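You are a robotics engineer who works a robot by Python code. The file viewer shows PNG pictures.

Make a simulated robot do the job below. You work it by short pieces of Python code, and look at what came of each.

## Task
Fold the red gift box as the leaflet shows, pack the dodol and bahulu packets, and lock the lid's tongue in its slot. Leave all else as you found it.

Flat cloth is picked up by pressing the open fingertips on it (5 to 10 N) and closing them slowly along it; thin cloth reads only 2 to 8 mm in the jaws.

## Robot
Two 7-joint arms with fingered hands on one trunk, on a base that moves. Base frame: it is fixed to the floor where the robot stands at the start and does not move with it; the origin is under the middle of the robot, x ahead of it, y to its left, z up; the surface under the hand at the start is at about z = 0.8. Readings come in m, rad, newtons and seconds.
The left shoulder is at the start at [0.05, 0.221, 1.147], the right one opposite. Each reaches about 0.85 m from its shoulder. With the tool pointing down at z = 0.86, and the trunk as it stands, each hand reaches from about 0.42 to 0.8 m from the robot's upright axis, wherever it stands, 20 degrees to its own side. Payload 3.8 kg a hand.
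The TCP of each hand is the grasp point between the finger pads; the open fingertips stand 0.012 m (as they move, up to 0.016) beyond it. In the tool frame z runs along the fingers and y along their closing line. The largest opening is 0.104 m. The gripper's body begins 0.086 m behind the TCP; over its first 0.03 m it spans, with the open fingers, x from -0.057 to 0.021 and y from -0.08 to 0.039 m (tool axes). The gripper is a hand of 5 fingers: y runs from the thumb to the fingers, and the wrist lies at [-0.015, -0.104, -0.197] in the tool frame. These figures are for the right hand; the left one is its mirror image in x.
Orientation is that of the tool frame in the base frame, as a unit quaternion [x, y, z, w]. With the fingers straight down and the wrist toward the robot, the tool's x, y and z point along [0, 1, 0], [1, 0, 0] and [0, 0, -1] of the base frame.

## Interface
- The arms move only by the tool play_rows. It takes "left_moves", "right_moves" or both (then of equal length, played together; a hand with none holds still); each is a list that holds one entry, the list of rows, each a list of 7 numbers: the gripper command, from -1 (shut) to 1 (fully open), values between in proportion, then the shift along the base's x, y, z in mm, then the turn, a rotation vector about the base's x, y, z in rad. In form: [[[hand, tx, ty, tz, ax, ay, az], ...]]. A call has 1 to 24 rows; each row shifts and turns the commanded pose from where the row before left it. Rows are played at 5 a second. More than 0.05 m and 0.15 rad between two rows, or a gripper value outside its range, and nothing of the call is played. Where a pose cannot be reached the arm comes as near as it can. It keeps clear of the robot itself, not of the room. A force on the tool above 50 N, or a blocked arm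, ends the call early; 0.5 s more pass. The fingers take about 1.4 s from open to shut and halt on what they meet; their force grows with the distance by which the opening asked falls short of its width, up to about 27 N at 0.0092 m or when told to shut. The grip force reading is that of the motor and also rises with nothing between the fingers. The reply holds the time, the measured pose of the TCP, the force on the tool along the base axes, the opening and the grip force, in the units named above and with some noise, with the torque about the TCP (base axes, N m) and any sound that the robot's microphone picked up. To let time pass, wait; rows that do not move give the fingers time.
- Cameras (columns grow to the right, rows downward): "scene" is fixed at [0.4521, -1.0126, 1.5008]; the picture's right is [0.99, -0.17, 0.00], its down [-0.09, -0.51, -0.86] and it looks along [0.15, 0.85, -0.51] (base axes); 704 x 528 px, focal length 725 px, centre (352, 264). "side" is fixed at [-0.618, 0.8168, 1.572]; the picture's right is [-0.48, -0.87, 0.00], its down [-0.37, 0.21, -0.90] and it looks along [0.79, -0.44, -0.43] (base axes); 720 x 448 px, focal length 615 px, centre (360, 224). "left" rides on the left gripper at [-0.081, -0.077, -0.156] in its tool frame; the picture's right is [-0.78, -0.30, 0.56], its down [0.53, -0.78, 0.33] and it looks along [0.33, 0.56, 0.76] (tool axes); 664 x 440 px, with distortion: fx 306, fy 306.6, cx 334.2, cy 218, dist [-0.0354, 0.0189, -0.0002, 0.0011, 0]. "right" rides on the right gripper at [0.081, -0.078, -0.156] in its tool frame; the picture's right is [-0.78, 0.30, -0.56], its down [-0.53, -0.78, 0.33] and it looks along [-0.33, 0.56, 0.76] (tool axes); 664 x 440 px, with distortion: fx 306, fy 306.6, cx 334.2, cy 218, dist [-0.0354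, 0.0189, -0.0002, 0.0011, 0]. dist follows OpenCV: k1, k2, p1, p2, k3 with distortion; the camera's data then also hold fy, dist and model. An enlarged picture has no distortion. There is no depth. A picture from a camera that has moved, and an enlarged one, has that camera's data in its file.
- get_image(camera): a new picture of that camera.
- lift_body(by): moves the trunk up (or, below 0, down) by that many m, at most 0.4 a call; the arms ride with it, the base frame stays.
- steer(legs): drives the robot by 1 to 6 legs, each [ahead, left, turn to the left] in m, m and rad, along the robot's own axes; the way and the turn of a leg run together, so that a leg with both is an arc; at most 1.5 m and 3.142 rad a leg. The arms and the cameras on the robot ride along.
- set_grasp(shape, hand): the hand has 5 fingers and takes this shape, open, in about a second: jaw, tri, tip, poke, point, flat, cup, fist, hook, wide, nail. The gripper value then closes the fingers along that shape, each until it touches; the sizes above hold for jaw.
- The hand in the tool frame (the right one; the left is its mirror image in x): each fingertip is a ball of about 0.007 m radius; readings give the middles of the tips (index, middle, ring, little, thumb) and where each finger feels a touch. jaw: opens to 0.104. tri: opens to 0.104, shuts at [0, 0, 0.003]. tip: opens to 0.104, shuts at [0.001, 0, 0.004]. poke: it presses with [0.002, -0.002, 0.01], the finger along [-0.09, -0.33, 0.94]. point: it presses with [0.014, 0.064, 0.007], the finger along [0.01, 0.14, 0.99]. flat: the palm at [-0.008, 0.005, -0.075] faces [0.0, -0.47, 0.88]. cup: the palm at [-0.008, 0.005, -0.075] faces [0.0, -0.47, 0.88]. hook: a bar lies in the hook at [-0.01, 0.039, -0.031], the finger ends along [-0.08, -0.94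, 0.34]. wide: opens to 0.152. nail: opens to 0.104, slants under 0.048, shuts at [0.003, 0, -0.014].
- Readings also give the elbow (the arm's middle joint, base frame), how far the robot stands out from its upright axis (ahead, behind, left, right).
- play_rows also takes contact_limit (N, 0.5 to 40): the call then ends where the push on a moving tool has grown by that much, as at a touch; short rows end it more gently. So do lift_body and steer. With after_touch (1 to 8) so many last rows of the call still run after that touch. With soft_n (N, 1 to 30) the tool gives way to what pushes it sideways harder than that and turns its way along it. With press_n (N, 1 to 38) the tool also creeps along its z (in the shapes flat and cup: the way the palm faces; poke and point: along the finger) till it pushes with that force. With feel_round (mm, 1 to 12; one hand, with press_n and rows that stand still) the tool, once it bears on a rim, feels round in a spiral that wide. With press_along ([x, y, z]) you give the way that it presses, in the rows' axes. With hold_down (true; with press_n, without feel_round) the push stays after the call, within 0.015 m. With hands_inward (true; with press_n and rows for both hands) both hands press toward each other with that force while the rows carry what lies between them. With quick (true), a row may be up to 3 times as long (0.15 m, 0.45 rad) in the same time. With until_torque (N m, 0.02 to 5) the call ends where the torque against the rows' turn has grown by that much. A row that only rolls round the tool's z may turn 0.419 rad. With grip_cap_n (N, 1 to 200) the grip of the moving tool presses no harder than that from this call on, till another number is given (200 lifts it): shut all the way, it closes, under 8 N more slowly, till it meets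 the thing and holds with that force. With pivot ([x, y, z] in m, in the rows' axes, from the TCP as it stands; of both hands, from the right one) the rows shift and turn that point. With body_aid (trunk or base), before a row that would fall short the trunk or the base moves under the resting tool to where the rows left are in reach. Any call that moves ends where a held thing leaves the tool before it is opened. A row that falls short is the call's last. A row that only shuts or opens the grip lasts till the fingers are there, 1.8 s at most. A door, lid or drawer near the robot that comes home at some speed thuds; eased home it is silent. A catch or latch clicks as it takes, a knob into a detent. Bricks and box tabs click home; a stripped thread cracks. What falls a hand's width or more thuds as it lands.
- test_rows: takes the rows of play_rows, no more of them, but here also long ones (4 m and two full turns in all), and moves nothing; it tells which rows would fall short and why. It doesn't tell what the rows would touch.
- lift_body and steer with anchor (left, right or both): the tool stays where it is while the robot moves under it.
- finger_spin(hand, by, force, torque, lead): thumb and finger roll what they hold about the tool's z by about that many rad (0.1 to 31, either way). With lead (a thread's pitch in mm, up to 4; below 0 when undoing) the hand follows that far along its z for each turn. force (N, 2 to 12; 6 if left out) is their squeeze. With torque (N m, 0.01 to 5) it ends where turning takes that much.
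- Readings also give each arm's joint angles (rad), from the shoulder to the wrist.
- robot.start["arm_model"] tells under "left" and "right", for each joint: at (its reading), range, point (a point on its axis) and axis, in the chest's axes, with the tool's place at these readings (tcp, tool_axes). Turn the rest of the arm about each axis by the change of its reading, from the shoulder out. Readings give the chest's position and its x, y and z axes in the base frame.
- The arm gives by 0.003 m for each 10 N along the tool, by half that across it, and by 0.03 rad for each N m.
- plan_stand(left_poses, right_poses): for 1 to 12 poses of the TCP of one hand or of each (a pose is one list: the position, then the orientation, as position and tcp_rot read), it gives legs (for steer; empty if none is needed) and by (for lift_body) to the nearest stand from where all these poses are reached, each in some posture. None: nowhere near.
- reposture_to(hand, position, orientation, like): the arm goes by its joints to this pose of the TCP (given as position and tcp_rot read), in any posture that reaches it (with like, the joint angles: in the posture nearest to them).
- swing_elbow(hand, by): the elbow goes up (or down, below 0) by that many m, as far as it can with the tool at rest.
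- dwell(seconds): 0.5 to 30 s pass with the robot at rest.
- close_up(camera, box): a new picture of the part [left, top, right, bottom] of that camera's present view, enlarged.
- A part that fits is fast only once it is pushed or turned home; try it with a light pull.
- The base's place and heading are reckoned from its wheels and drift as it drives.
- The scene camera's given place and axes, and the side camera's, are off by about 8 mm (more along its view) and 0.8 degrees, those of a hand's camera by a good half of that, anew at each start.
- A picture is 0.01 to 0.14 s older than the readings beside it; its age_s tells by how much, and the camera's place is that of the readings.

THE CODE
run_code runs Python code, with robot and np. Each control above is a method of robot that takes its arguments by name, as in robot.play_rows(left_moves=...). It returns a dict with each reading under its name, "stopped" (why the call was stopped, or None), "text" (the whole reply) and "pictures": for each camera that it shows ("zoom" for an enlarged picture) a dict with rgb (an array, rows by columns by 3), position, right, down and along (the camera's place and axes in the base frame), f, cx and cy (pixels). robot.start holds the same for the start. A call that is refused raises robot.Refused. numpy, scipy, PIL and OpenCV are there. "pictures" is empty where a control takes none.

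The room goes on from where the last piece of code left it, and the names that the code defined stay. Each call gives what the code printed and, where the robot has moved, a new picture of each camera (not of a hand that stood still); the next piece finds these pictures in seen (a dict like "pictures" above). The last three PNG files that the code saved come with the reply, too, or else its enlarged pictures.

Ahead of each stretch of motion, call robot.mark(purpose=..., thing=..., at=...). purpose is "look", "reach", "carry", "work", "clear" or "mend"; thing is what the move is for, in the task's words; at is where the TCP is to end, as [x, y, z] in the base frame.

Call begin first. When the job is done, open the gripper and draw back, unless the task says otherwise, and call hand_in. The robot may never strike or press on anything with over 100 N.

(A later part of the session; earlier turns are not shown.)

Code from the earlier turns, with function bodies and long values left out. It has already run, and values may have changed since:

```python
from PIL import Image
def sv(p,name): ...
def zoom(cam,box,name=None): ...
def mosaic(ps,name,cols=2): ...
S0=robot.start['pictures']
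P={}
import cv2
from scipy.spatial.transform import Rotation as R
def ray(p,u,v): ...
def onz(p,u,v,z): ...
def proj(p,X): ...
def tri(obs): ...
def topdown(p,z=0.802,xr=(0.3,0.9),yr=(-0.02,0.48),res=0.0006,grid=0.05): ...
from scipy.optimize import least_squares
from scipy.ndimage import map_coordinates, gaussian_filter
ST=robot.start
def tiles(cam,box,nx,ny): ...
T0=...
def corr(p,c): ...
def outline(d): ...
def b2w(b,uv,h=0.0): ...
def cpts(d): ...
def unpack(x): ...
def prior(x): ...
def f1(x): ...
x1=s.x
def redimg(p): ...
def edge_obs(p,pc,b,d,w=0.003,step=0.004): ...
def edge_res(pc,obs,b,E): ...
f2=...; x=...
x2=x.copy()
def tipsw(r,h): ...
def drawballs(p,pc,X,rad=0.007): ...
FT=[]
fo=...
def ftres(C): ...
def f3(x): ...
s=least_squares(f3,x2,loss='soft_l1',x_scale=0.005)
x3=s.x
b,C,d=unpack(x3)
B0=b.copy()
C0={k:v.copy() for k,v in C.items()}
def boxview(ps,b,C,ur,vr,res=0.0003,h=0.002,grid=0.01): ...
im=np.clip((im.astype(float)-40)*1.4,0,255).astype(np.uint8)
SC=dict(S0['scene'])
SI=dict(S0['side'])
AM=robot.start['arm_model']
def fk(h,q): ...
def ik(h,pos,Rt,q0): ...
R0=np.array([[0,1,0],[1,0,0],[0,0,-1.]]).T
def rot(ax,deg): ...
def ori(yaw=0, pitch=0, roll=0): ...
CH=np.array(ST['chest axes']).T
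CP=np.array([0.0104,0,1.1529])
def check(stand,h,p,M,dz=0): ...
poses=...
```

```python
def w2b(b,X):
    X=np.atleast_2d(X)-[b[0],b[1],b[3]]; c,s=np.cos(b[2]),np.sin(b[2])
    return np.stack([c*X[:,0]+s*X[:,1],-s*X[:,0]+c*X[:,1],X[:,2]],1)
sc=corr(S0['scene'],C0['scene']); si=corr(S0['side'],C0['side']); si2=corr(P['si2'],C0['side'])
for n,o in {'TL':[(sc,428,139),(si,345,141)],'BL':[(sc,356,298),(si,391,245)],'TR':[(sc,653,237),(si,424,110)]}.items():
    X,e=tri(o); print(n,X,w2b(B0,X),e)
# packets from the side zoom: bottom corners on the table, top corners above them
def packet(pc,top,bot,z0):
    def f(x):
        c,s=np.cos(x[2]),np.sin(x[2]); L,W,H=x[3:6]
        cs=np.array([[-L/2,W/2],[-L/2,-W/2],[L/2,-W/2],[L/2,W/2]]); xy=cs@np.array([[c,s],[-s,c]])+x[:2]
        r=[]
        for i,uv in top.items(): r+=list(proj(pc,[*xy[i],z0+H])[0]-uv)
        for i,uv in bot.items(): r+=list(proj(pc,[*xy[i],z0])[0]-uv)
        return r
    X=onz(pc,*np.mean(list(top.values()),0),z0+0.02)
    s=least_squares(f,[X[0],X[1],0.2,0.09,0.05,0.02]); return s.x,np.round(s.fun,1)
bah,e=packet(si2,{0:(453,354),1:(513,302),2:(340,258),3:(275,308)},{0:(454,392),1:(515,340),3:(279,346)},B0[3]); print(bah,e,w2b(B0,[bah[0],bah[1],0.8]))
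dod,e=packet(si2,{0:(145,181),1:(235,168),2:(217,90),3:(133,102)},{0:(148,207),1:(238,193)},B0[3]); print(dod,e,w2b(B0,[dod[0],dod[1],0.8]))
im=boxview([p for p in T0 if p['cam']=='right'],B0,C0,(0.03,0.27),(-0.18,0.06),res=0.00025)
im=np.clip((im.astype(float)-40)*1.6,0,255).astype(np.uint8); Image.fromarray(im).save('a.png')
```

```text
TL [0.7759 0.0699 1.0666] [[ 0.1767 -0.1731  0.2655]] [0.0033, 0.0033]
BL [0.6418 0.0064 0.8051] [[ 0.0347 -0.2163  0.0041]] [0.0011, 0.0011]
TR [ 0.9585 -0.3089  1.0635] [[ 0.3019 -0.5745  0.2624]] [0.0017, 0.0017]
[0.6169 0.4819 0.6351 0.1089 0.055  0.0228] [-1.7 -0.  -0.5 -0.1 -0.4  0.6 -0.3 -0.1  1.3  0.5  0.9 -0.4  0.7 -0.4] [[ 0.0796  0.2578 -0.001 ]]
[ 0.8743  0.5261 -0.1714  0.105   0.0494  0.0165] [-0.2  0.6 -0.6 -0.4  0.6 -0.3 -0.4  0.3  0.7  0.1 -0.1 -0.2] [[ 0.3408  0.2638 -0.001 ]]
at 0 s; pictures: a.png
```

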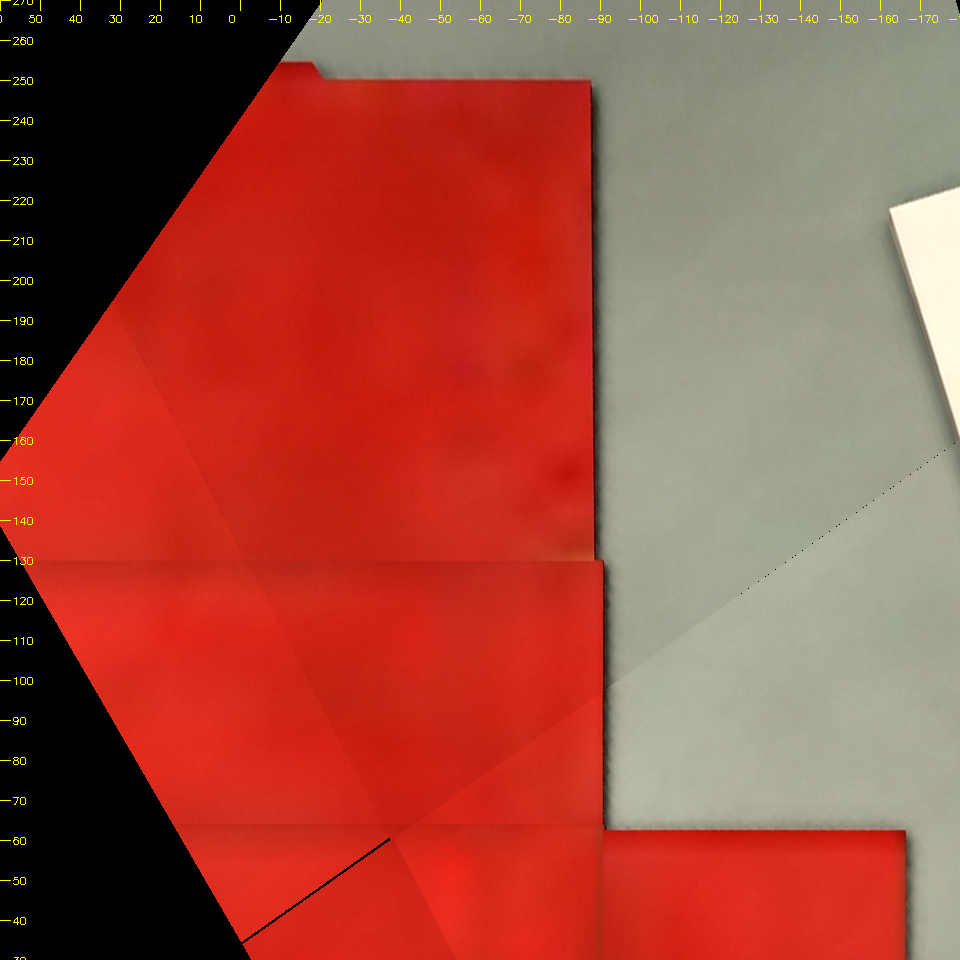

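```python
tg=b2w(B0,[-0.55,0])[0]; cur=ST['robot x, y, heading']; dth=B0[2]-cur[2]
dv=R.from_rotvec([0,0,-(cur[2]+dth/2)]).apply([tg[0]-cur[0],tg[1]-cur[1],0])
robot.mark(purpose='reach',thing='red gift box',at=b2w(B0,[0.045,-0.009,0.129])[0].tolist())
r=robot.steer(legs=[[float(dv[0]),float(dv[1]),float(dth)]]); print(r['text'])
r=robot.set_grasp(shape='nail',hand='right')
r=robot.set_grasp(shape='nail',hand='left'); print(r['text'])
LAST=r
```

```text
time: 2.0
left_position: [0.3826, 0.5093, 0.9312]
left_tcp_rot: [0.652, 0.758, 0.0, 0.0]
left_contact_force: [1.3, -0.1, -0.1]
left_wrist_torque: [0.04, 0.0, -0.01]
left_finger_gap: 0.1036
left_grasp_force: 0.0
left_shape: jaw
left_fingertips: [[-0.0056, 0.0578, 0.0026], [0.0116, 0.0593, 0.004], [0.0281, 0.0603, 0.0], [0.0433, 0.057, -0.0189], [0.0001, -0.0593, 0.0022]]
left_joint angles: [0.021, 0.693, 0.349, 2.438, 0.74, -1.674, 0.325]
left_elbow: [0.0182, 0.5567, 0.9255]
right_position: [0.6214, 0.2171, 0.9273]
right_tcp_rot: [0.652, 0.758, -0.001, -0.001]
right_contact_force: [0.4, 0.2, -0.6]
right_wrist_torque: [0.0, 0.01, 0.04]
right_finger_gap: 0.1037
right_grasp_force: 0.2
right_shape: jaw
right_fingertips: [[0.0058, 0.0576, 0.003], [-0.0112, 0.0594, 0.0041], [-0.0275, 0.0592, -0.0004], [-0.0433, 0.0571, -0.0193], [-0.0003, -0.0587, 0.0015]]
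right_joint angles: [1.196, 0.272, -0.976, 1.555, 0.487, -1.576, 0.918]
right_elbow: [0.377, -0.0897, 1.0194]
trunk travel left (down, up): [-0.225, 0.231]
robot x, y, heading: [0.0329, 0.1403, 0.149]
stands out: [0.672, 0.353, 0.491, 0.351]
chest position: [0.0411, 0.1399, 1.153]
chest axes: [[0.979, 0.1477, -0.1408], [-0.1491, 0.9888, 0.0008], [0.1394, 0.0202, 0.99]]
time: 3.8
left_position: [0.383, 0.51, 0.9301]
left_tcp_rot: [0.652, 0.758, 0.0, 0.0]
left_contact_force: [-0.3, -0.8, 0.0]
left_wrist_torque: [0.03, 0.0, -0.01]
left_finger_gap: 0.1014
left_grasp_force: 0.0
left_shape: nail
left_fingertips: [[-0.0004, 0.0563, 0.0029], [0.0093, -0.0029, -0.0433], [0.0251, -0.0081, -0.0523], [0.0372, -0.0094, -0.0561], [0.0001, -0.0593, 0.0022]]
left_joint angles: [0.021, 0.693, 0.349, 2.438, 0.738, -1.674, 0.325]
left_elbow: [0.0193, 0.5574, 0.9276]
right_position: [0.623, 0.2182, 0.9289]
right_tcp_rot: [0.652, 0.758, -0.001, -0.001]
right_contact_force: [-0.1, -0.4, 0.2]
right_wrist_torque: [-0.01, 0.05, 0.0]
right_finger_gap: 0.1013
right_grasp_force: 0.0
right_shape: nail
right_fingertips: [[0.0002, 0.0561, 0.003], [-0.0091, -0.0036, -0.0471], [-0.0248, -0.0069, -0.0546], [-0.0363, -0.0073, -0.0624], [0.0004, -0.0597, 0.0027]]
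right_joint angles: [1.196, 0.272, -0.976, 1.555, 0.487, -1.576, 0.918]
right_elbow: [0.377, -0.0897, 1.0194]
trunk travel left (down, up): [-0.225, 0.231]
robot x, y, heading: [0.0329, 0.1402, 0.149]
stands out: [0.662, 0.353, 0.492, 0.351]
chest position: [0.0421, 0.1398, 1.1519]
chest axes: [[0.9789, 0.1476, -0.141], [-0.1491, 0.9888, -0.0001], [0.1394, 0.0211, 0.99]]
at 4 s; pictures: scene, right, left, side
```

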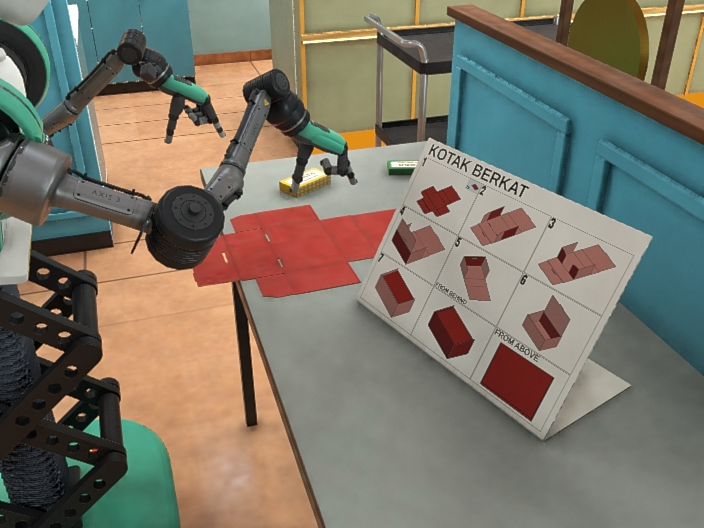

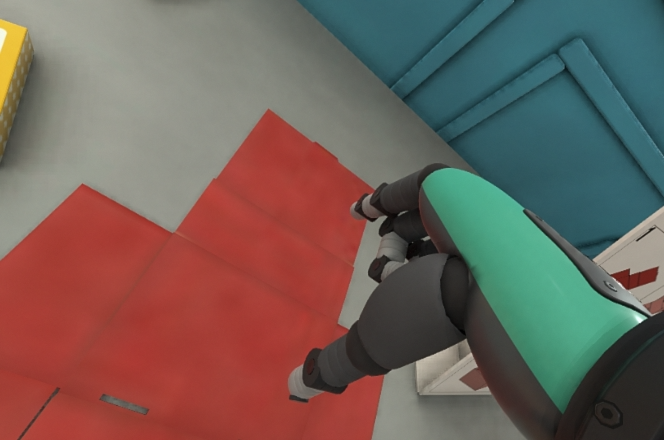

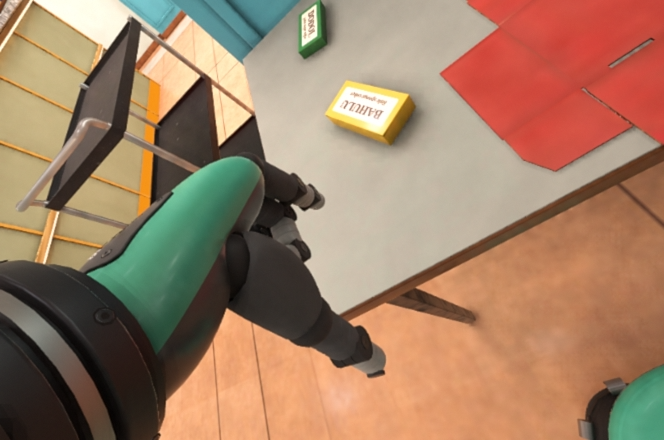

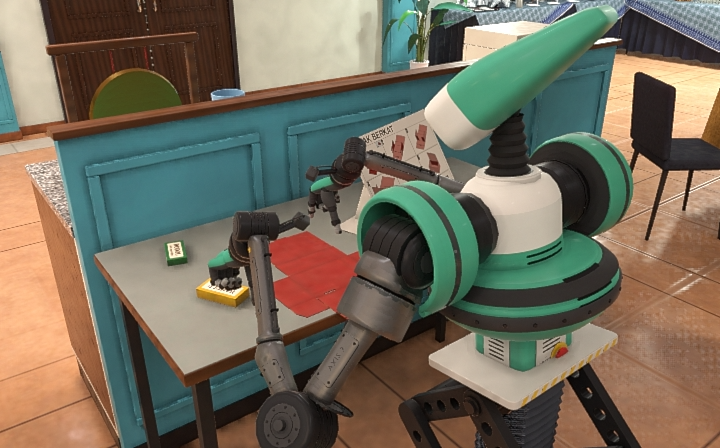

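```python
T1=tiles('left',[430,0,664,180],2,2)+tiles('right',[0,100,390,440],3,3)
F1=[]
for cam,box,h in [('scene',[280,115,380,205],'right'),('scene',[150,70,240,150],'left'),('side',[295,165,375,235],'right'),('side',[195,240,275,300],'left')]:
    p=dict(zoom(cam,box)); p['cam']=cam; p['h']=h; F1.append(p)
R1=LAST
x=np.r_[B0]
b1=B0.copy()
for it in range(3):
    OB1=[edge_obs(p,corr(p,C0[p['cam']]),b1,d,w=[0.008,0.004,0.003][it]) for p in T1]
    def g(x):
        E=outline(d); return np.r_[np.concatenate([edge_res(corr(p,C0[p['cam']]),o,x,E)/1.5 for p,o in zip(T1,OB1)]),(x[3]-B0[3])/0.0001]
    s=least_squares(g,b1,loss='soft_l1',x_scale=0.005); b1=s.x; print(b1,sum(map(len,OB1)),np.median(abs(s.fun)))
for cam in('left','right'):
    def g(x):
        E=outline(d); return np.r_[np.concatenate([edge_res(corr(p,C0[p['cam']]),o,x,E)/1.5 for p,o in zip(T1,OB1) if p['cam']==cam]),(x[3]-B0[3])/0.001]
    s=least_squares(g,b1,loss='soft_l1',x_scale=0.005); print(cam,s.x,np.median(abs(s.fun)))
mosaic([drawballs(p,corr(p,C0[p['cam']]),tipsw(R1,p['h'])) for p in F1],'a.png')
```

```text
[0.575  0.2199 0.1454 0.8032] 253 0.48175070170384515
[0.5757 0.22   0.1452 0.8032] 276 0.5329659348827818
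[0.5758 0.22   0.1452 0.8032] 279 0.5530805602955813
left [0.5746 0.2196 0.1455 0.8024] 0.11179153695981843
right [0.5761 0.2201 0.1447 0.8033] 0.20983005524883208
at 4 s; pictures: a.png
```

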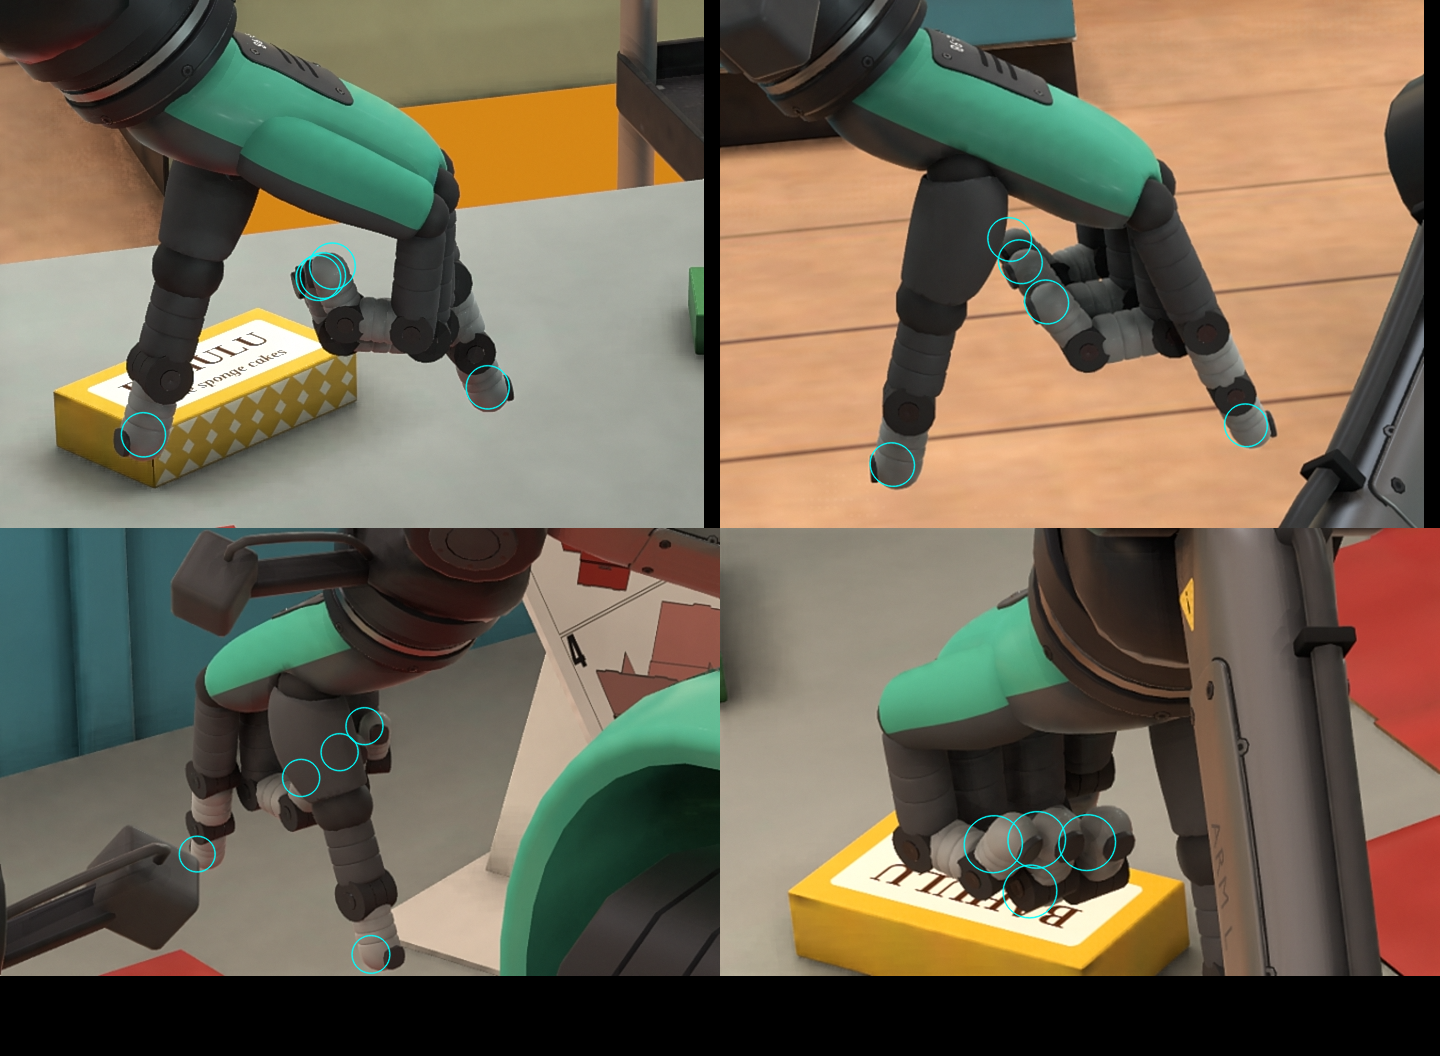

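```python
from scipy.spatial.transform import Slerp
from scipy.interpolate import PchipInterpolator
def f4(x):
    b,C,dd=unpack(x[:-3]); bb=np.r_[x[-3:],b[3]]; E=outline(dd)
    return np.r_[f3(x[:-3]),np.concatenate([edge_res(corr(p,C[p['cam']]),o,bb,E)/1.5 for p,o in zip(T1,OB1)])]
s=least_squares(f4,np.r_[x3,b1[:3]],loss='soft_l1',x_scale=0.005); x4=s.x
B0,C0,d=unpack(x4[:-3]); BT=np.r_[x4[-3:],B0[3]]; print(B0,BT,C0)
def Rz(b): return rot('z',np.degrees(b[2]))
def camT(p,bt=None):
    # corrected camera in the table frame (origin under the flat blank's floor middle)
    b=B0 if p['cam'] in('scene','side') else p.get('bt',BT)
    q=corr(p,C0[p['cam']]); q['position']=w2b(b,q['position'])[0]
    for k in('right','down','along'): q[k]=Rz(b).T@q[k]
    return q
def snap(cam,box=None):
    p=dict(zoom(cam,box) if box else robot.get_image(camera=cam)['pictures'][cam]); p['cam']=cam; p['bt']=BT.copy(); return p
def poseT(h,r=None):
    r=r or LAST
    return w2b(BT,r[h+'_position'])[0], Rz(BT).T@R.from_quat(r[h+'_tcp_rot']).as_matrix()
def tipsT(h,r=None):
    p,M=poseT(h,r); return p+np.array((r or LAST)[h+'_fingertips'])@M.T
def forceT(h,r=None): return Rz(BT).T@np.array((r or LAST)[h+'_contact_force'])
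def W(p): return b2w(BT,np.array(p,float))[0].round(4).tolist()
def gv(gap): return float(np.clip(-1+2*gap/0.104,-1,1))
GR={'left':1.0,'right':1.0}
def path(h,wps,start=None,g0=None):
    # wps: (pos, rot or None, grip or None); gives a dense smooth curve
    p,M=start or poseT(h); g=GR[h] if g0 is None else g0
    Ps=[p];Ms=[M];Gs=[g]
    for w in wps:
        Ps.append(np.array(w[0],float)); Ms.append(Ms[-1] if w[1] is None else w[1]); Gs.append(Gs[-1] if len(w)<3 or w[2] is None else w[2])
    cost=[max(np.linalg.norm(Ps[i+1]-Ps[i])/0.05,R.from_matrix(Ms[i+1]@Ms[i].T).magnitude()/0.15,1e-3) for i in range(len(wps))]
    t=np.r_[0,np.cumsum(cost)]
    return t,PchipInterpolator(t,np.array(Ps)),Slerp(t,R.from_matrix(np.array(Ms))),np.array(Gs)
def mkrows(pa,n,ease=True):
    t,Pf,Sf,Gs=pa
    if ease and n>=4:
        w=np.minimum(1,np.minimum(np.arange(n)+0.7,n-np.arange(n)-0.3)/2.0)
    else: w=np.ones(n)
    s=np.clip(np.r_[0,np.cumsum(w)]/w.sum()*t[-1],0,t[-1]); Pp=Pf(s); Mm=Sf(s); G=np.interp(s,t,Gs); Z=Rz(BT)
    return [[float(G[i+1]),*map(float,Z@(Pp[i+1]-Pp[i])*1000),*map(float,Z@(Mm[i+1]*Mm[i].inv()).as_rotvec())] for i in range(n)]
def okrows(rows,vmax,wmax): return all(np.linalg.norm(r[1:4])<=vmax and np.linalg.norm(r[4:])<=wmax for r in rows)
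def plan(left=None,right=None,vmax=45,wmax=0.14,nmin=2,ease=True):
    pas={h:path(h,w) for h,w in(('left',left),('right',right)) if w}
    for n in range(nmin,200):
        rows={h:mkrows(pa,n,ease) for h,pa in pas.items()}
        if all(okrows(r,vmax,wmax) for r in rows.values()): return rows
def test(rows):
    r=robot.test_rows(**{h+'_moves':[v[:24]] for h,v in rows.items()}); print(len(list(rows.values())[0]),'rows:',r['text'])
def state(r=None,hands=('left','right')):
    r=r or LAST
    print('t',r['time'],'stopped',r['stopped'])
    for h in hands:
        p,M=poseT(h,r); print(' ',h,'tcp',p,'y',M[:,1].round(2),'z',M[:,2].round(2),'F',forceT(h,r).round(1),'gap',r[h+'_finger_gap'],'grip',r[h+'_grasp_force'],'q',r[h+'_joint angles'])
        tp=tipsT(h,r); print('     index',tp[0],'thumb',tp[4])
    ex=[l for l in r['text'].split('\n') if not any(l.startswith(k) for k in('time','left_position','left_tcp','left_contact','left_wrist','left_finger_gap','left_grasp','left_shape','left_fingertips','left_joint','left_elbow','right_position','right_tcp','right_contact','right_wrist','right_finger_gap','right_grasp','right_shape','right_fingertips','right_joint','right_elbow','trunk','robot x','stands','chest'))]
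    if ex: print('  ',ex)
def play(rows,show=True,**kw):
    global LAST
    n=len(list(rows.values())[0]); k=-(-n//24); sz=-(-n//k)
    for i in range(0,n,sz):
        LAST=robot.play_rows(**{h+'_moves':[v[i:i+sz]] for h,v in rows.items()},**kw)
        for h,v in rows.items(): GR[h]=v[i:i+sz][-1][0]
        if LAST['stopped']: break
    if show: state()
    return LAST
state()
rows=plan(left=[((-0.04,0.2,0.10),ori(-50),1),((0.04,0.105,0.035),ori(-90,-4),1)],right=[((-0.01,-0.09,0.10),ori(50,6),gv(0.06)),((-0.025,-0.145,0.035),ori(90,12),gv(0.04))])
test(rows)
```

```text
[0.5762 0.2155 0.1485 0.8009] [0.5773 0.2196 0.1486 0.8009] {'scene': array([-0.0041,  0.0048, -0.0102, -0.0005,  0.0083,  0.0046]), 'side': array([ 0.0054, -0.0003,  0.0126,  0.0009,  0.0055,  0.0039]), 'left': array([-0.002 ,  0.0036, -0.008 , -0.0061,  0.0029,  0.0069]), 'right': array([-0.0003, -0.0018,  0.0027,  0.0027, -0.0139,  0.0025])}
t 3.8 stopped None
  left tcp [-0.1492  0.3159  0.1292] y [1. 0. 0.] z [ 0.  0. -1.] F [-0.4 -0.7  0. ] gap 0.1014 grip 0.0 q [0.021, 0.693, 0.349, 2.438, 0.738, -1.674, 0.325]
     index [-0.0929  0.3156  0.1263] thumb [-0.2085  0.316   0.127 ]
  right tcp [ 0.045  -0.0082  0.128 ] y [ 1.  0. -0.] z [-0.  0. -1.] F [-0.2 -0.4  0.2] gap 0.1013 grip 0.0 q [1.196, 0.272, -0.976, 1.555, 0.487, -1.576, 0.918]
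     index [ 0.1011 -0.0079  0.1248] thumb [-0.0147 -0.0079  0.1254]
13 rows: every row is in reach
left fingertips at the last pose, as now bent (base frame): [[0.609, 0.274, 0.83], [0.61, 0.33, 0.88], [0.625, 0.337, 0.888], [0.637, 0.339, 0.893], [0.592, 0.387, 0.839]]
right fingertips at the last pose, as now bent (base frame): [[0.565, 0.127, 0.845], [0.584, 0.061, 0.881], [0.601, 0.058, 0.888], [0.612, 0.057, 0.895], [0.582, 0.015, 0.821]]
at 4 s; pictures: scene, side
```

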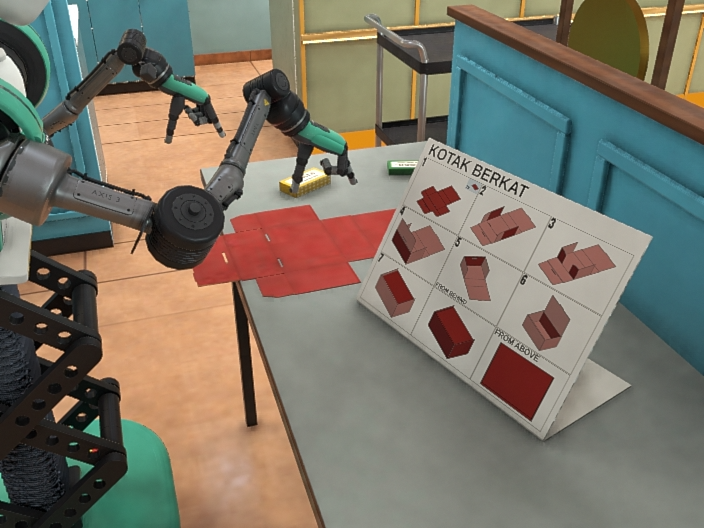

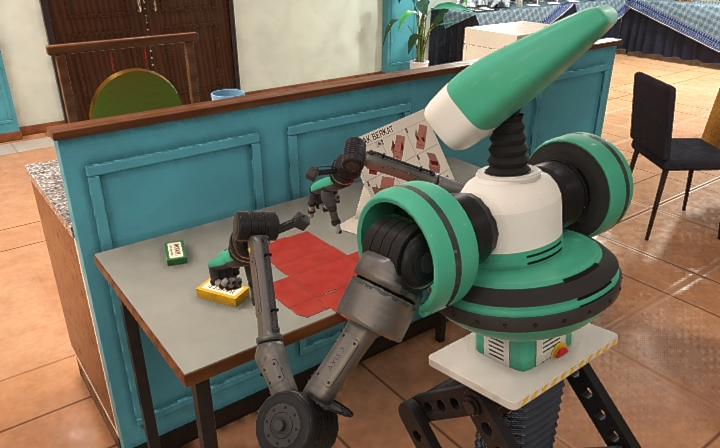

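```python
rows=plan(left=[((-0.04,0.2,0.10),ori(-50),1),((0.04,0.105,0.028),ori(-90,-4),1)],right=[((-0.01,-0.09,0.10),ori(50,6),gv(0.05)),((-0.025,-0.152,0.025),ori(90,12),gv(0.04))])
robot.mark(purpose='reach',thing='right side wall of the red gift box',at=W((-0.025,-0.152,0.025)))
play(rows)
print(LAST['right_fingertips'])
pa=snap('scene',[265,235,345,305]); pb=snap('right',[230,190,450,400]); pc_=snap('side',[330,200,430,290])
mosaic([pa,pb],'a.png')
```

```text
t 6.9 stopped None
  left tcp [0.0398 0.1031 0.0288] y [-0.   -1.   -0.07] z [ 0.    0.07 -1.  ] F [ 0.1 -0.1 -0.5] gap 0.1014 grip 0.0 q [1.061, 0.274, -0.592, 1.033, 1.171, -1.555, -1.192]
     index [0.0393 0.0472 0.0219] thumb [0.0399 0.1636 0.0306]
  right tcp [-0.0247 -0.1521  0.0247] y [-0.    0.98  0.21] z [-0.    0.21 -0.98] F [0.6 0.  0.3] gap 0.0403 grip 0.1 q [0.902, 0.71, -0.752, 1.363, 1.765, -1.328, -1.265]
     index [-0.0256 -0.1287  0.0428] thumb [-0.0256 -0.183   0.0334]
   ["left joints allow a turn about the tool's z of: [0.524, -3.491]", "right joints allow a turn about the tool's z of: [3.84, -1.92]"]
[[0.0009, 0.0267, -0.0128], [-0.0097, -0.004, -0.0467], [-0.0248, -0.0069, -0.0546], [-0.0376, -0.0079, -0.0622], [0.0009, -0.0283, -0.015]]
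at 7 s; pictures: scene, right, left, side, a.png
```

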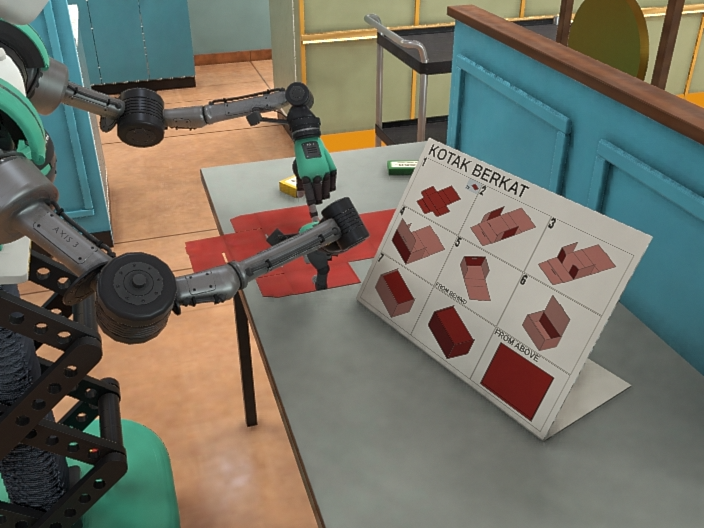

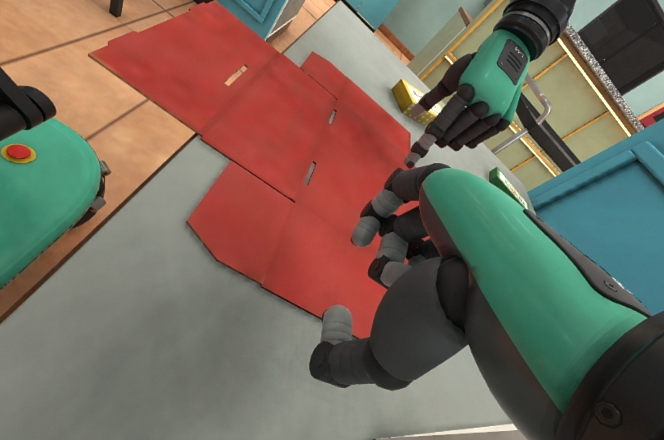

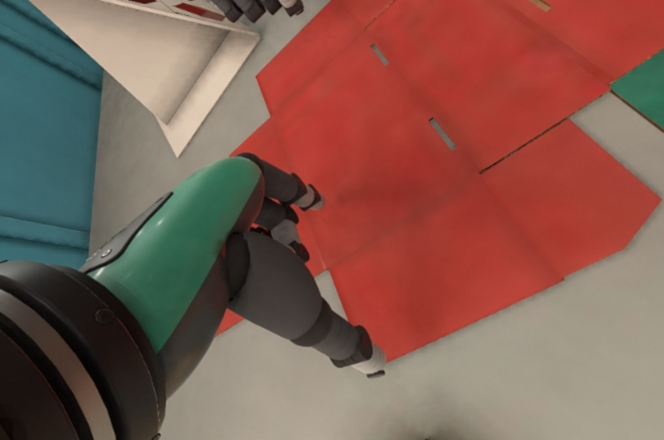

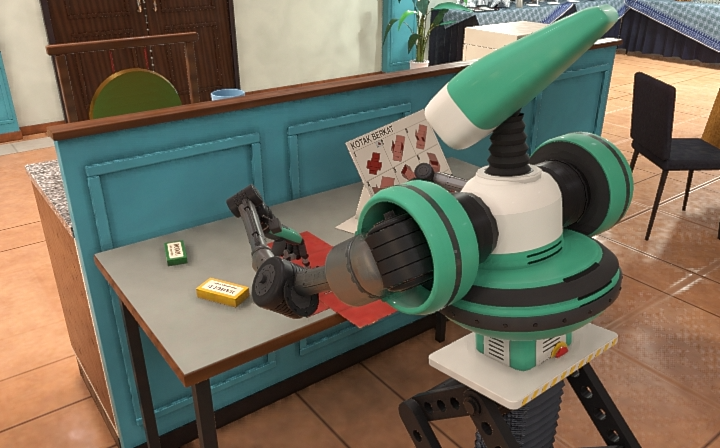

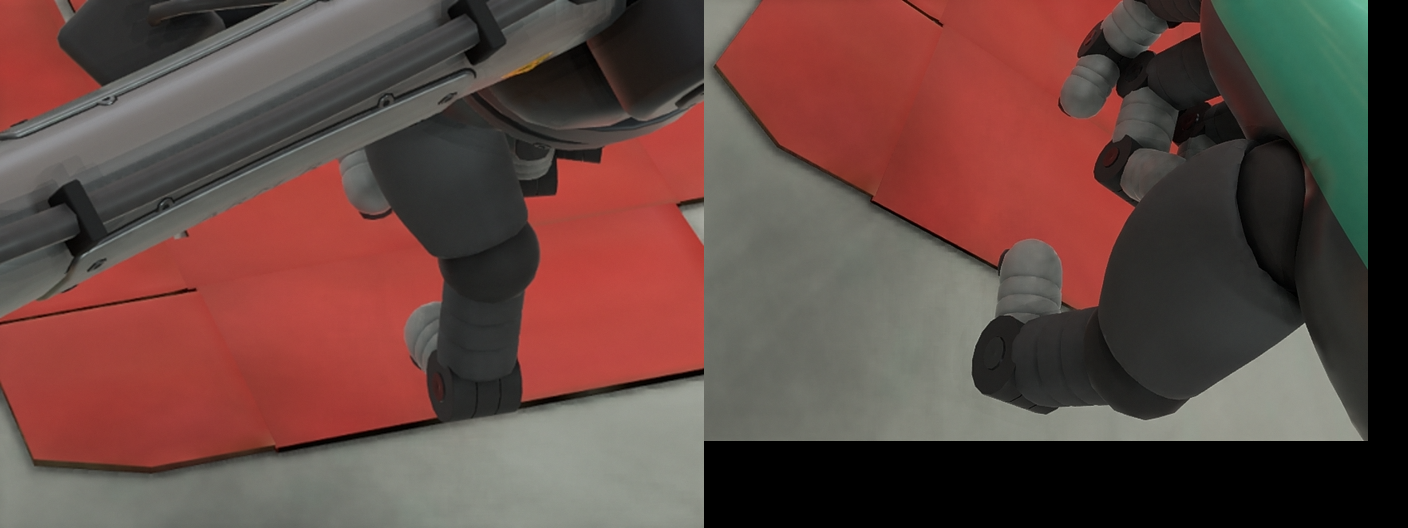

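```python
A=camT(pa);Bc=camT(pb)
p,M=poseT('right')
X,e=tri([(A,441,388),(Bc,290,352)]); print('IP disc',X,e,'tool',M.T@(X-p))
X,e=tri([(A,430,330),(Bc,326,268)]); print('tip',X,e,'tool',M.T@(X-p))
X,e=tri([(A,368,188),(Bc,380,97)]); print('index tip',X,e,'tool',M.T@(X-p))
def toolplane(p_,h,xs=0.0,yr=(-0.09,0.08),zr=(-0.12,0.03),res=0.0002,r=None):
    pc=camT(p_); p,M=poseT(h,r)
    ys=np.arange(yr[0],yr[1],res); zs=np.arange(zr[0],zr[1],res); Zg,Y=np.meshgrid(zs,ys,indexing='ij')
    X=p+np.stack([np.full(Y.size,xs),Y.ravel(),Zg.ravel()],1)@M.T
    uv=proj(pc,X).astype(np.float32)
    im=cv2.remap(np.asarray(p_['rgb']).astype(np.uint8),uv[:,0].reshape(Y.shape),uv[:,1].reshape(Y.shape),cv2.INTER_LINEAR)
    for k in range(int(np.ceil(zr[0]/0.01)),int(zr[1]/0.01)+1):
        r_=int(round((k*0.01-zr[0])/res)); cv2.line(im,(0,r_),(10,r_),(255,255,0),1); cv2.putText(im,'%d'%(k*10),(12,r_+4),0,0.35,(255,255,0),1)
    for k in range(int(np.ceil(yr[0]/0.01)),int(yr[1]/0.01)+1):
        c=int(round((k*0.01-yr[0])/res)); cv2.line(im,(c,0),(c,10),(255,255,0),1); cv2.putText(im,'%d'%(k*10),(c-10,22),0,0.35,(255,255,0),1)
    return im
Image.fromarray(toolplane(pb,'right')).save('a.png')
pl=snap('left',[150,0,330,60]); sv(pl,'b.png')
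```

```text
IP disc [-0.0311 -0.2043  0.0351] [0.0, 0.0] tool [ 0.0064 -0.0488 -0.0211]
tip [-0.0273 -0.183   0.0372] [0.0001, 0.0001] tool [ 0.0026 -0.0275 -0.0187]
index tip [-0.0267 -0.1314  0.0466] [0.0008, 0.0008] tool [ 0.002   0.0249 -0.0171]
at 7 s; pictures: a.png, b.png
```

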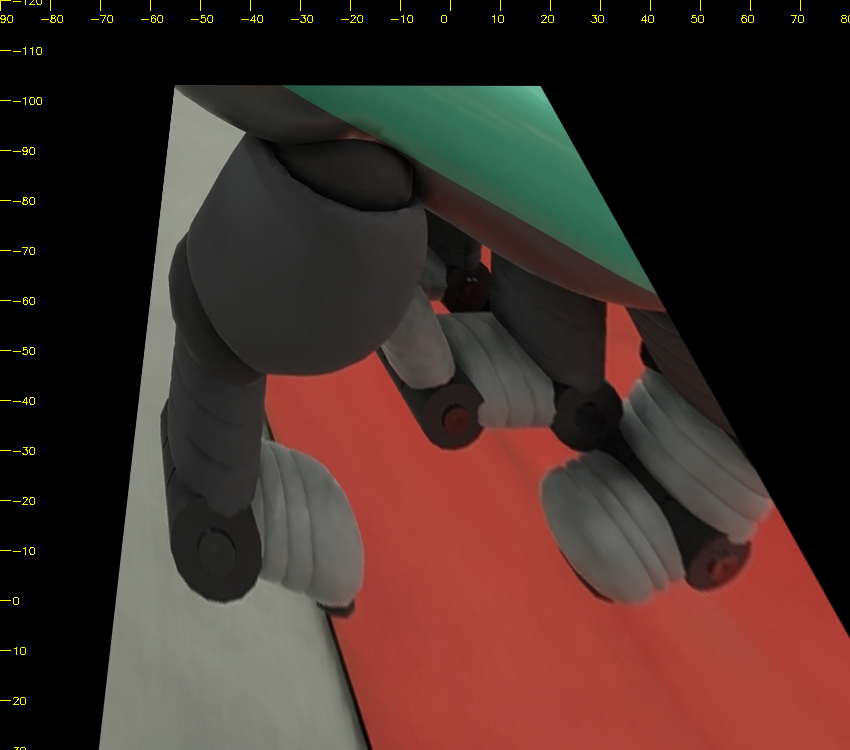

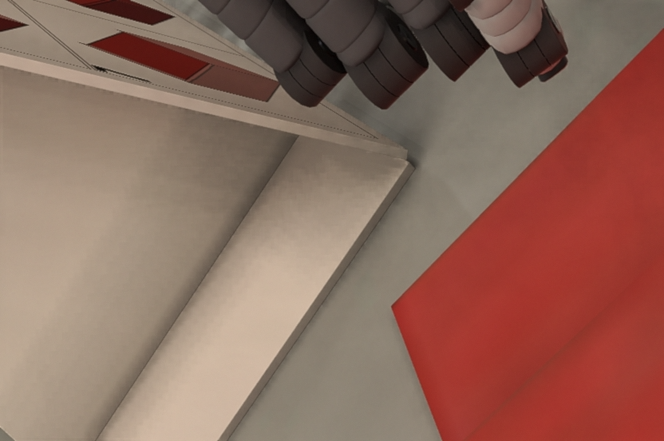

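```python
robot.mark(purpose='work',thing='hold the floor of the red gift box down',at=W((0.04,0.103,0.015)))
p,M=poseT('left')
rows=plan(left=[(p+[0,0,-0.011],ori(-90,-4),1)],nmin=2); rows['left']+=[[1,0,0,0,0,0,0]]*3
play(rows,press_n=7,hold_down=True)
robot.mark(purpose='reach',thing='right side wall of the red gift box',at=W((-0.025,-0.152,-0.003)))
rows=plan(right=[((-0.025,-0.153,0.003),ori(90,4),None)],nmin=3); play(rows,show=False)
play({'right':[[GR['right'],0,0,-2,0,0,0]]*5},contact_limit=2.5)
pb=snap('right',[280,280,400,380]); pa=snap('scene',[290,260,350,305]); mosaic([pa,pb],'a.png')
```

```text
t 8.4 stopped None
  left tcp [0.041  0.1047 0.011 ] y [-0.   -1.   -0.06] z [ 0.    0.06 -1.  ] F [-0.4  2.9  5.4] gap 0.1028 grip 0.1 q [1.047, 0.265, -0.588, 0.993, 1.173, -1.525, -1.229]
     index [0.0406 0.0466 0.005 ] thumb [0.0411 0.1652 0.0122]
  right tcp [-0.0249 -0.1518  0.0245] y [0.   0.98 0.21] z [-0.    0.21 -0.98] F [ 0.7 -0.2 -0.7] gap 0.0403 grip 0.0 q [0.901, 0.71, -0.752, 1.361, 1.765, -1.326, -1.265]
     index [-0.0257 -0.1284  0.0426] thumb [-0.0258 -0.1826  0.0332]
   ['left_mean force: [-0.17, 1.21, 6.02]', 'left_still pressing with: 7', 'left_touch: [[0.0005, 0.0588, 0.0072], -, -, -, -]', 'right_mean force: [0.06, -0.29, 0.19]', "left joints allow a turn about the tool's z of: [0.524, -3.316]"]
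t 11.0 stopped None
  left tcp [0.0406 0.104  0.0116] y [-0.   -1.   -0.06] z [ 0.    0.06 -1.  ] F [0.3 0.8 7.9] gap 0.1019 grip 0.0 q [1.049, 0.264, -0.588, 0.986, 1.175, -1.524, -1.234]
     index [0.0402 0.0473 0.0058] thumb [0.0408 0.1646 0.0126]
  right tcp [-0.0265 -0.1533 -0.0055] y [0.   1.   0.07] z [-0.    0.07 -1.  ] F [-0.2 -0.5 -0.1] gap 0.0403 grip 0.0 q [0.925, 0.688, -0.831, 1.361, 1.628, -1.311, -1.206]
     index [-0.0273 -0.1275  0.0091] thumb [-0.0274 -0.1826  0.0074]
   ['left_still pressing with: 7', 'left_touch: [[-0.0006, 0.0573, 0.0067], -, -, -, -]', 'right_touch: [-, -, -, -, [-0.0035, -0.0302, -0.007]]', "right joints allow a turn about the tool's z of: [2.793, -1.92]"]
at 11 s; pictures: scene, right, left, side, a.png
```

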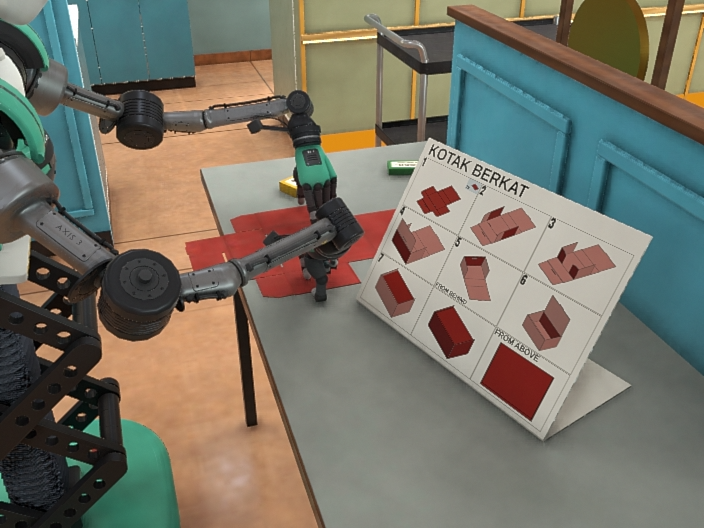

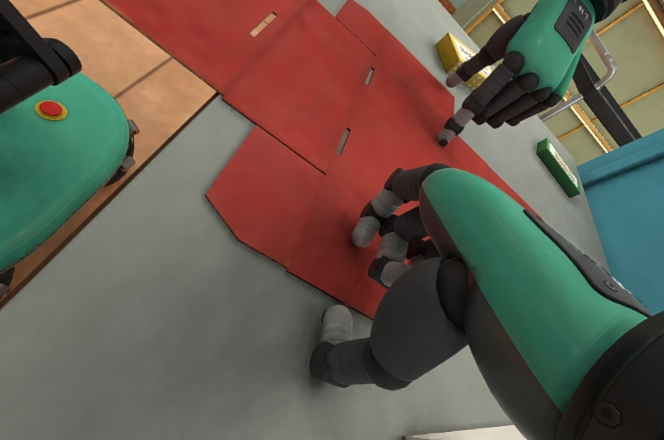

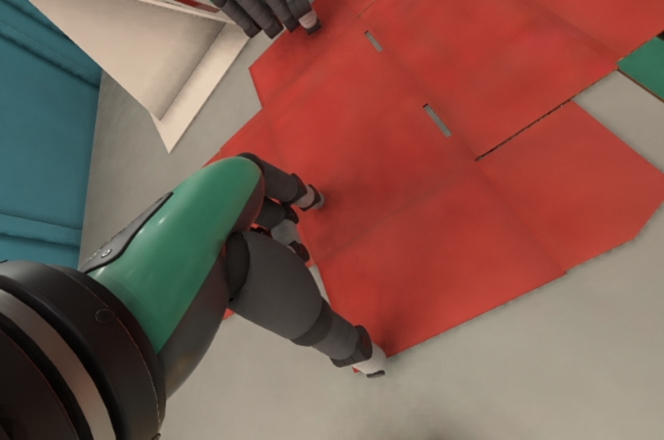

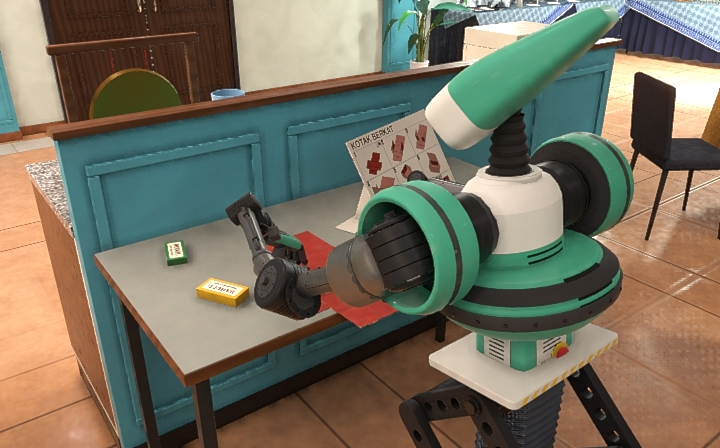

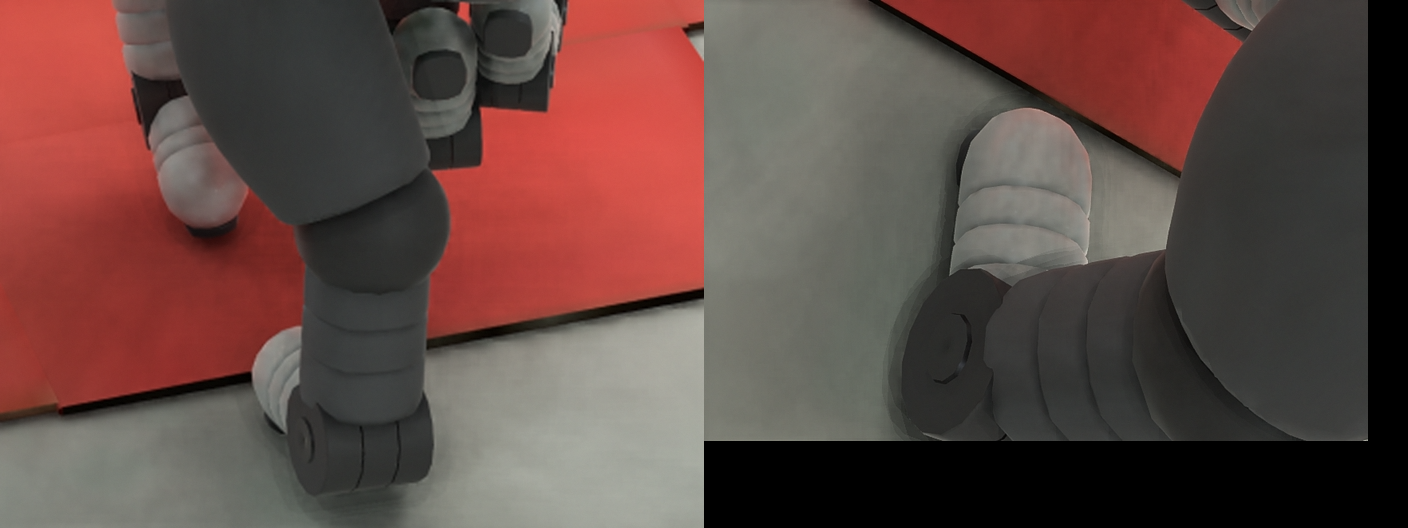

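```python
def rowsT(h,steps,g=None):
    g=GR[h] if g is None else g; Z=Rz(BT)
    return {h:[[g,*map(float,Z@np.array(s[:3],float)),*map(float,Z@np.array(s[3:] if len(s)>3 else [0,0,0],float))] for s in steps]}
robot.mark(purpose='work',thing='right side wall of the red gift box',at=W((-0.026,-0.140,-0.006)))
play(rowsT('right',[(0,0,-1),(0,2,0),(0,3,0),(0,3,0),(0,2.5,0),(0,2,0),(0,0,0),(0,0,0)]),press_n=3)
pb=snap('right',[280,280,400,380]); pa=snap('scene',[290,260,350,305]); mosaic([pa,pb],'a.png')
```

```text
t 12.9 stopped None
  left tcp [0.0406 0.104  0.0117] y [ 0.   -1.   -0.06] z [ 0.    0.06 -1.  ] F [-0.5  1.1  8.6] gap 0.1019 grip 0.1 q [1.049, 0.264, -0.588, 0.986, 1.175, -1.524, -1.234]
     index [0.0404 0.0473 0.0059] thumb [0.0405 0.1646 0.0127]
  right tcp [-0.028  -0.1437 -0.0063] y [0.   1.   0.06] z [-0.    0.06 -1.  ] F [-0.4 -5.7  3.1] gap 0.0411 grip 0.2 q [0.929, 0.67, -0.838, 1.37, 1.609, -1.304, -1.18]
     index [-0.0285 -0.1174  0.0094] thumb [-0.0297 -0.175   0.0054]
   ['left_mean force: [-0.4, 1.71, 6.99]', 'left_still pressing with: 7', 'left_touch: [[0.0002, 0.0582, 0.0073], -, -, -, -]', 'right_mean force: [0.35, -5.6, 3.7]', 'right_touch: [-, -, -, -, [-0.0006, -0.026, -0.0064]]', "right joints allow a turn about the tool's z of: [2.793, -1.92]"]
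at 13 s; pictures: scene, right, side, a.png
```

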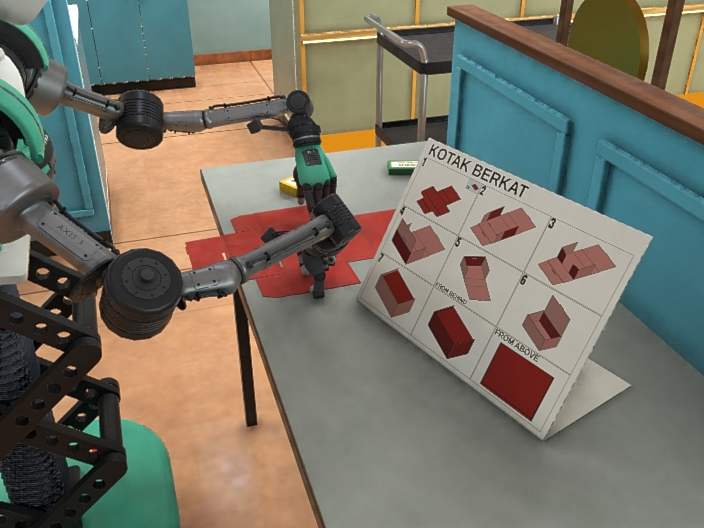

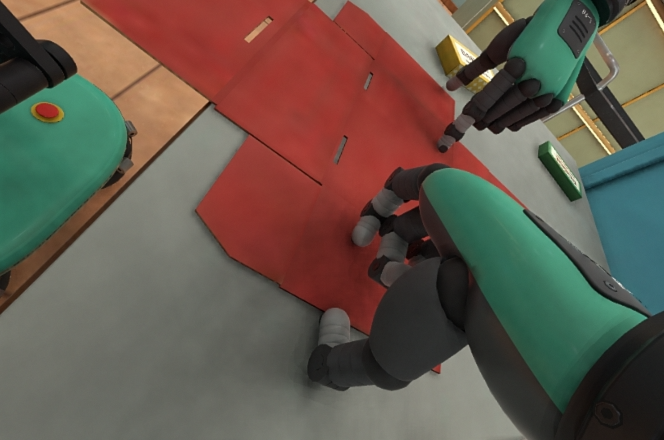

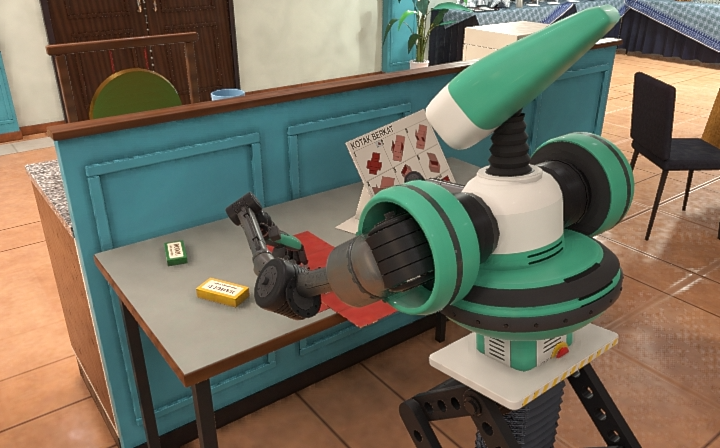

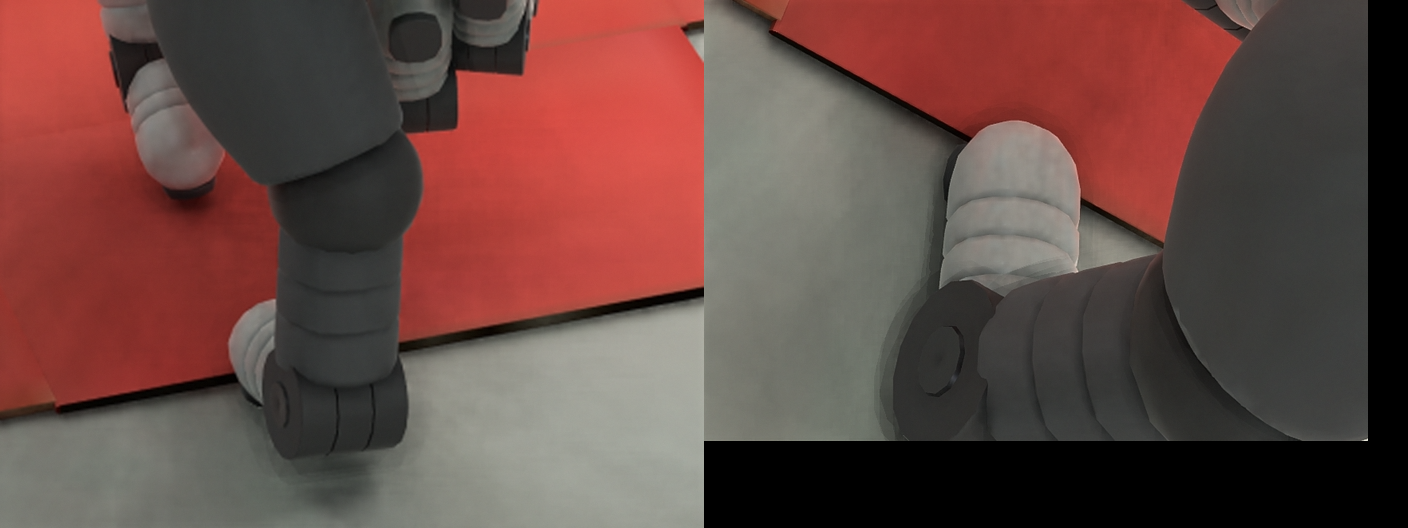

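```python
robot.mark(purpose='work',thing='right side wall of the red gift box',at=W((-0.028,-0.140,0.009)))
play(rowsT('right',[(0,0.3,2),(0,0.4,3),(0,0.6,3.5),(0,0.8,3.5),(0,1.0,3.5)]))
pb=snap('right',[230,230,430,400]); pa=snap('scene',[260,245,365,315]); mosaic([pa,pb],'a.png')
```

```text
t 14.4 stopped None
  left tcp [0.04   0.1067 0.0107] y [ 0.   -1.   -0.06] z [ 0.    0.06 -1.  ] F [1.1 4.7 7.4] gap 0.1039 grip 0.0 q [1.047, 0.267, -0.586, 0.99, 1.171, -1.524, -1.232]
     index [0.0388 0.0476 0.0048] thumb [0.0399 0.1673 0.012 ]
  right tcp [-0.0271 -0.1404  0.0078] y [0.   1.   0.06] z [-0.    0.06 -1.  ] F [-1.9 -6.8  0.6] gap 0.0412 grip 0.0 q [0.941, 0.677, -0.829, 1.396, 1.613, -1.321, -1.15]
     index [-0.0275 -0.1141  0.0236] thumb [-0.0311 -0.1686  0.0204]
   ['left_still pressing with: 7', 'left_touch: [[0.0004, 0.0591, 0.0072], -, -, -, -]', 'right_touch: [-, -, -, -, [0.0014, -0.022, -0.0069]]', "right joints allow a turn about the tool's z of: [2.618, -1.92]"]
at 14 s; pictures: scene, right, side, a.png
```

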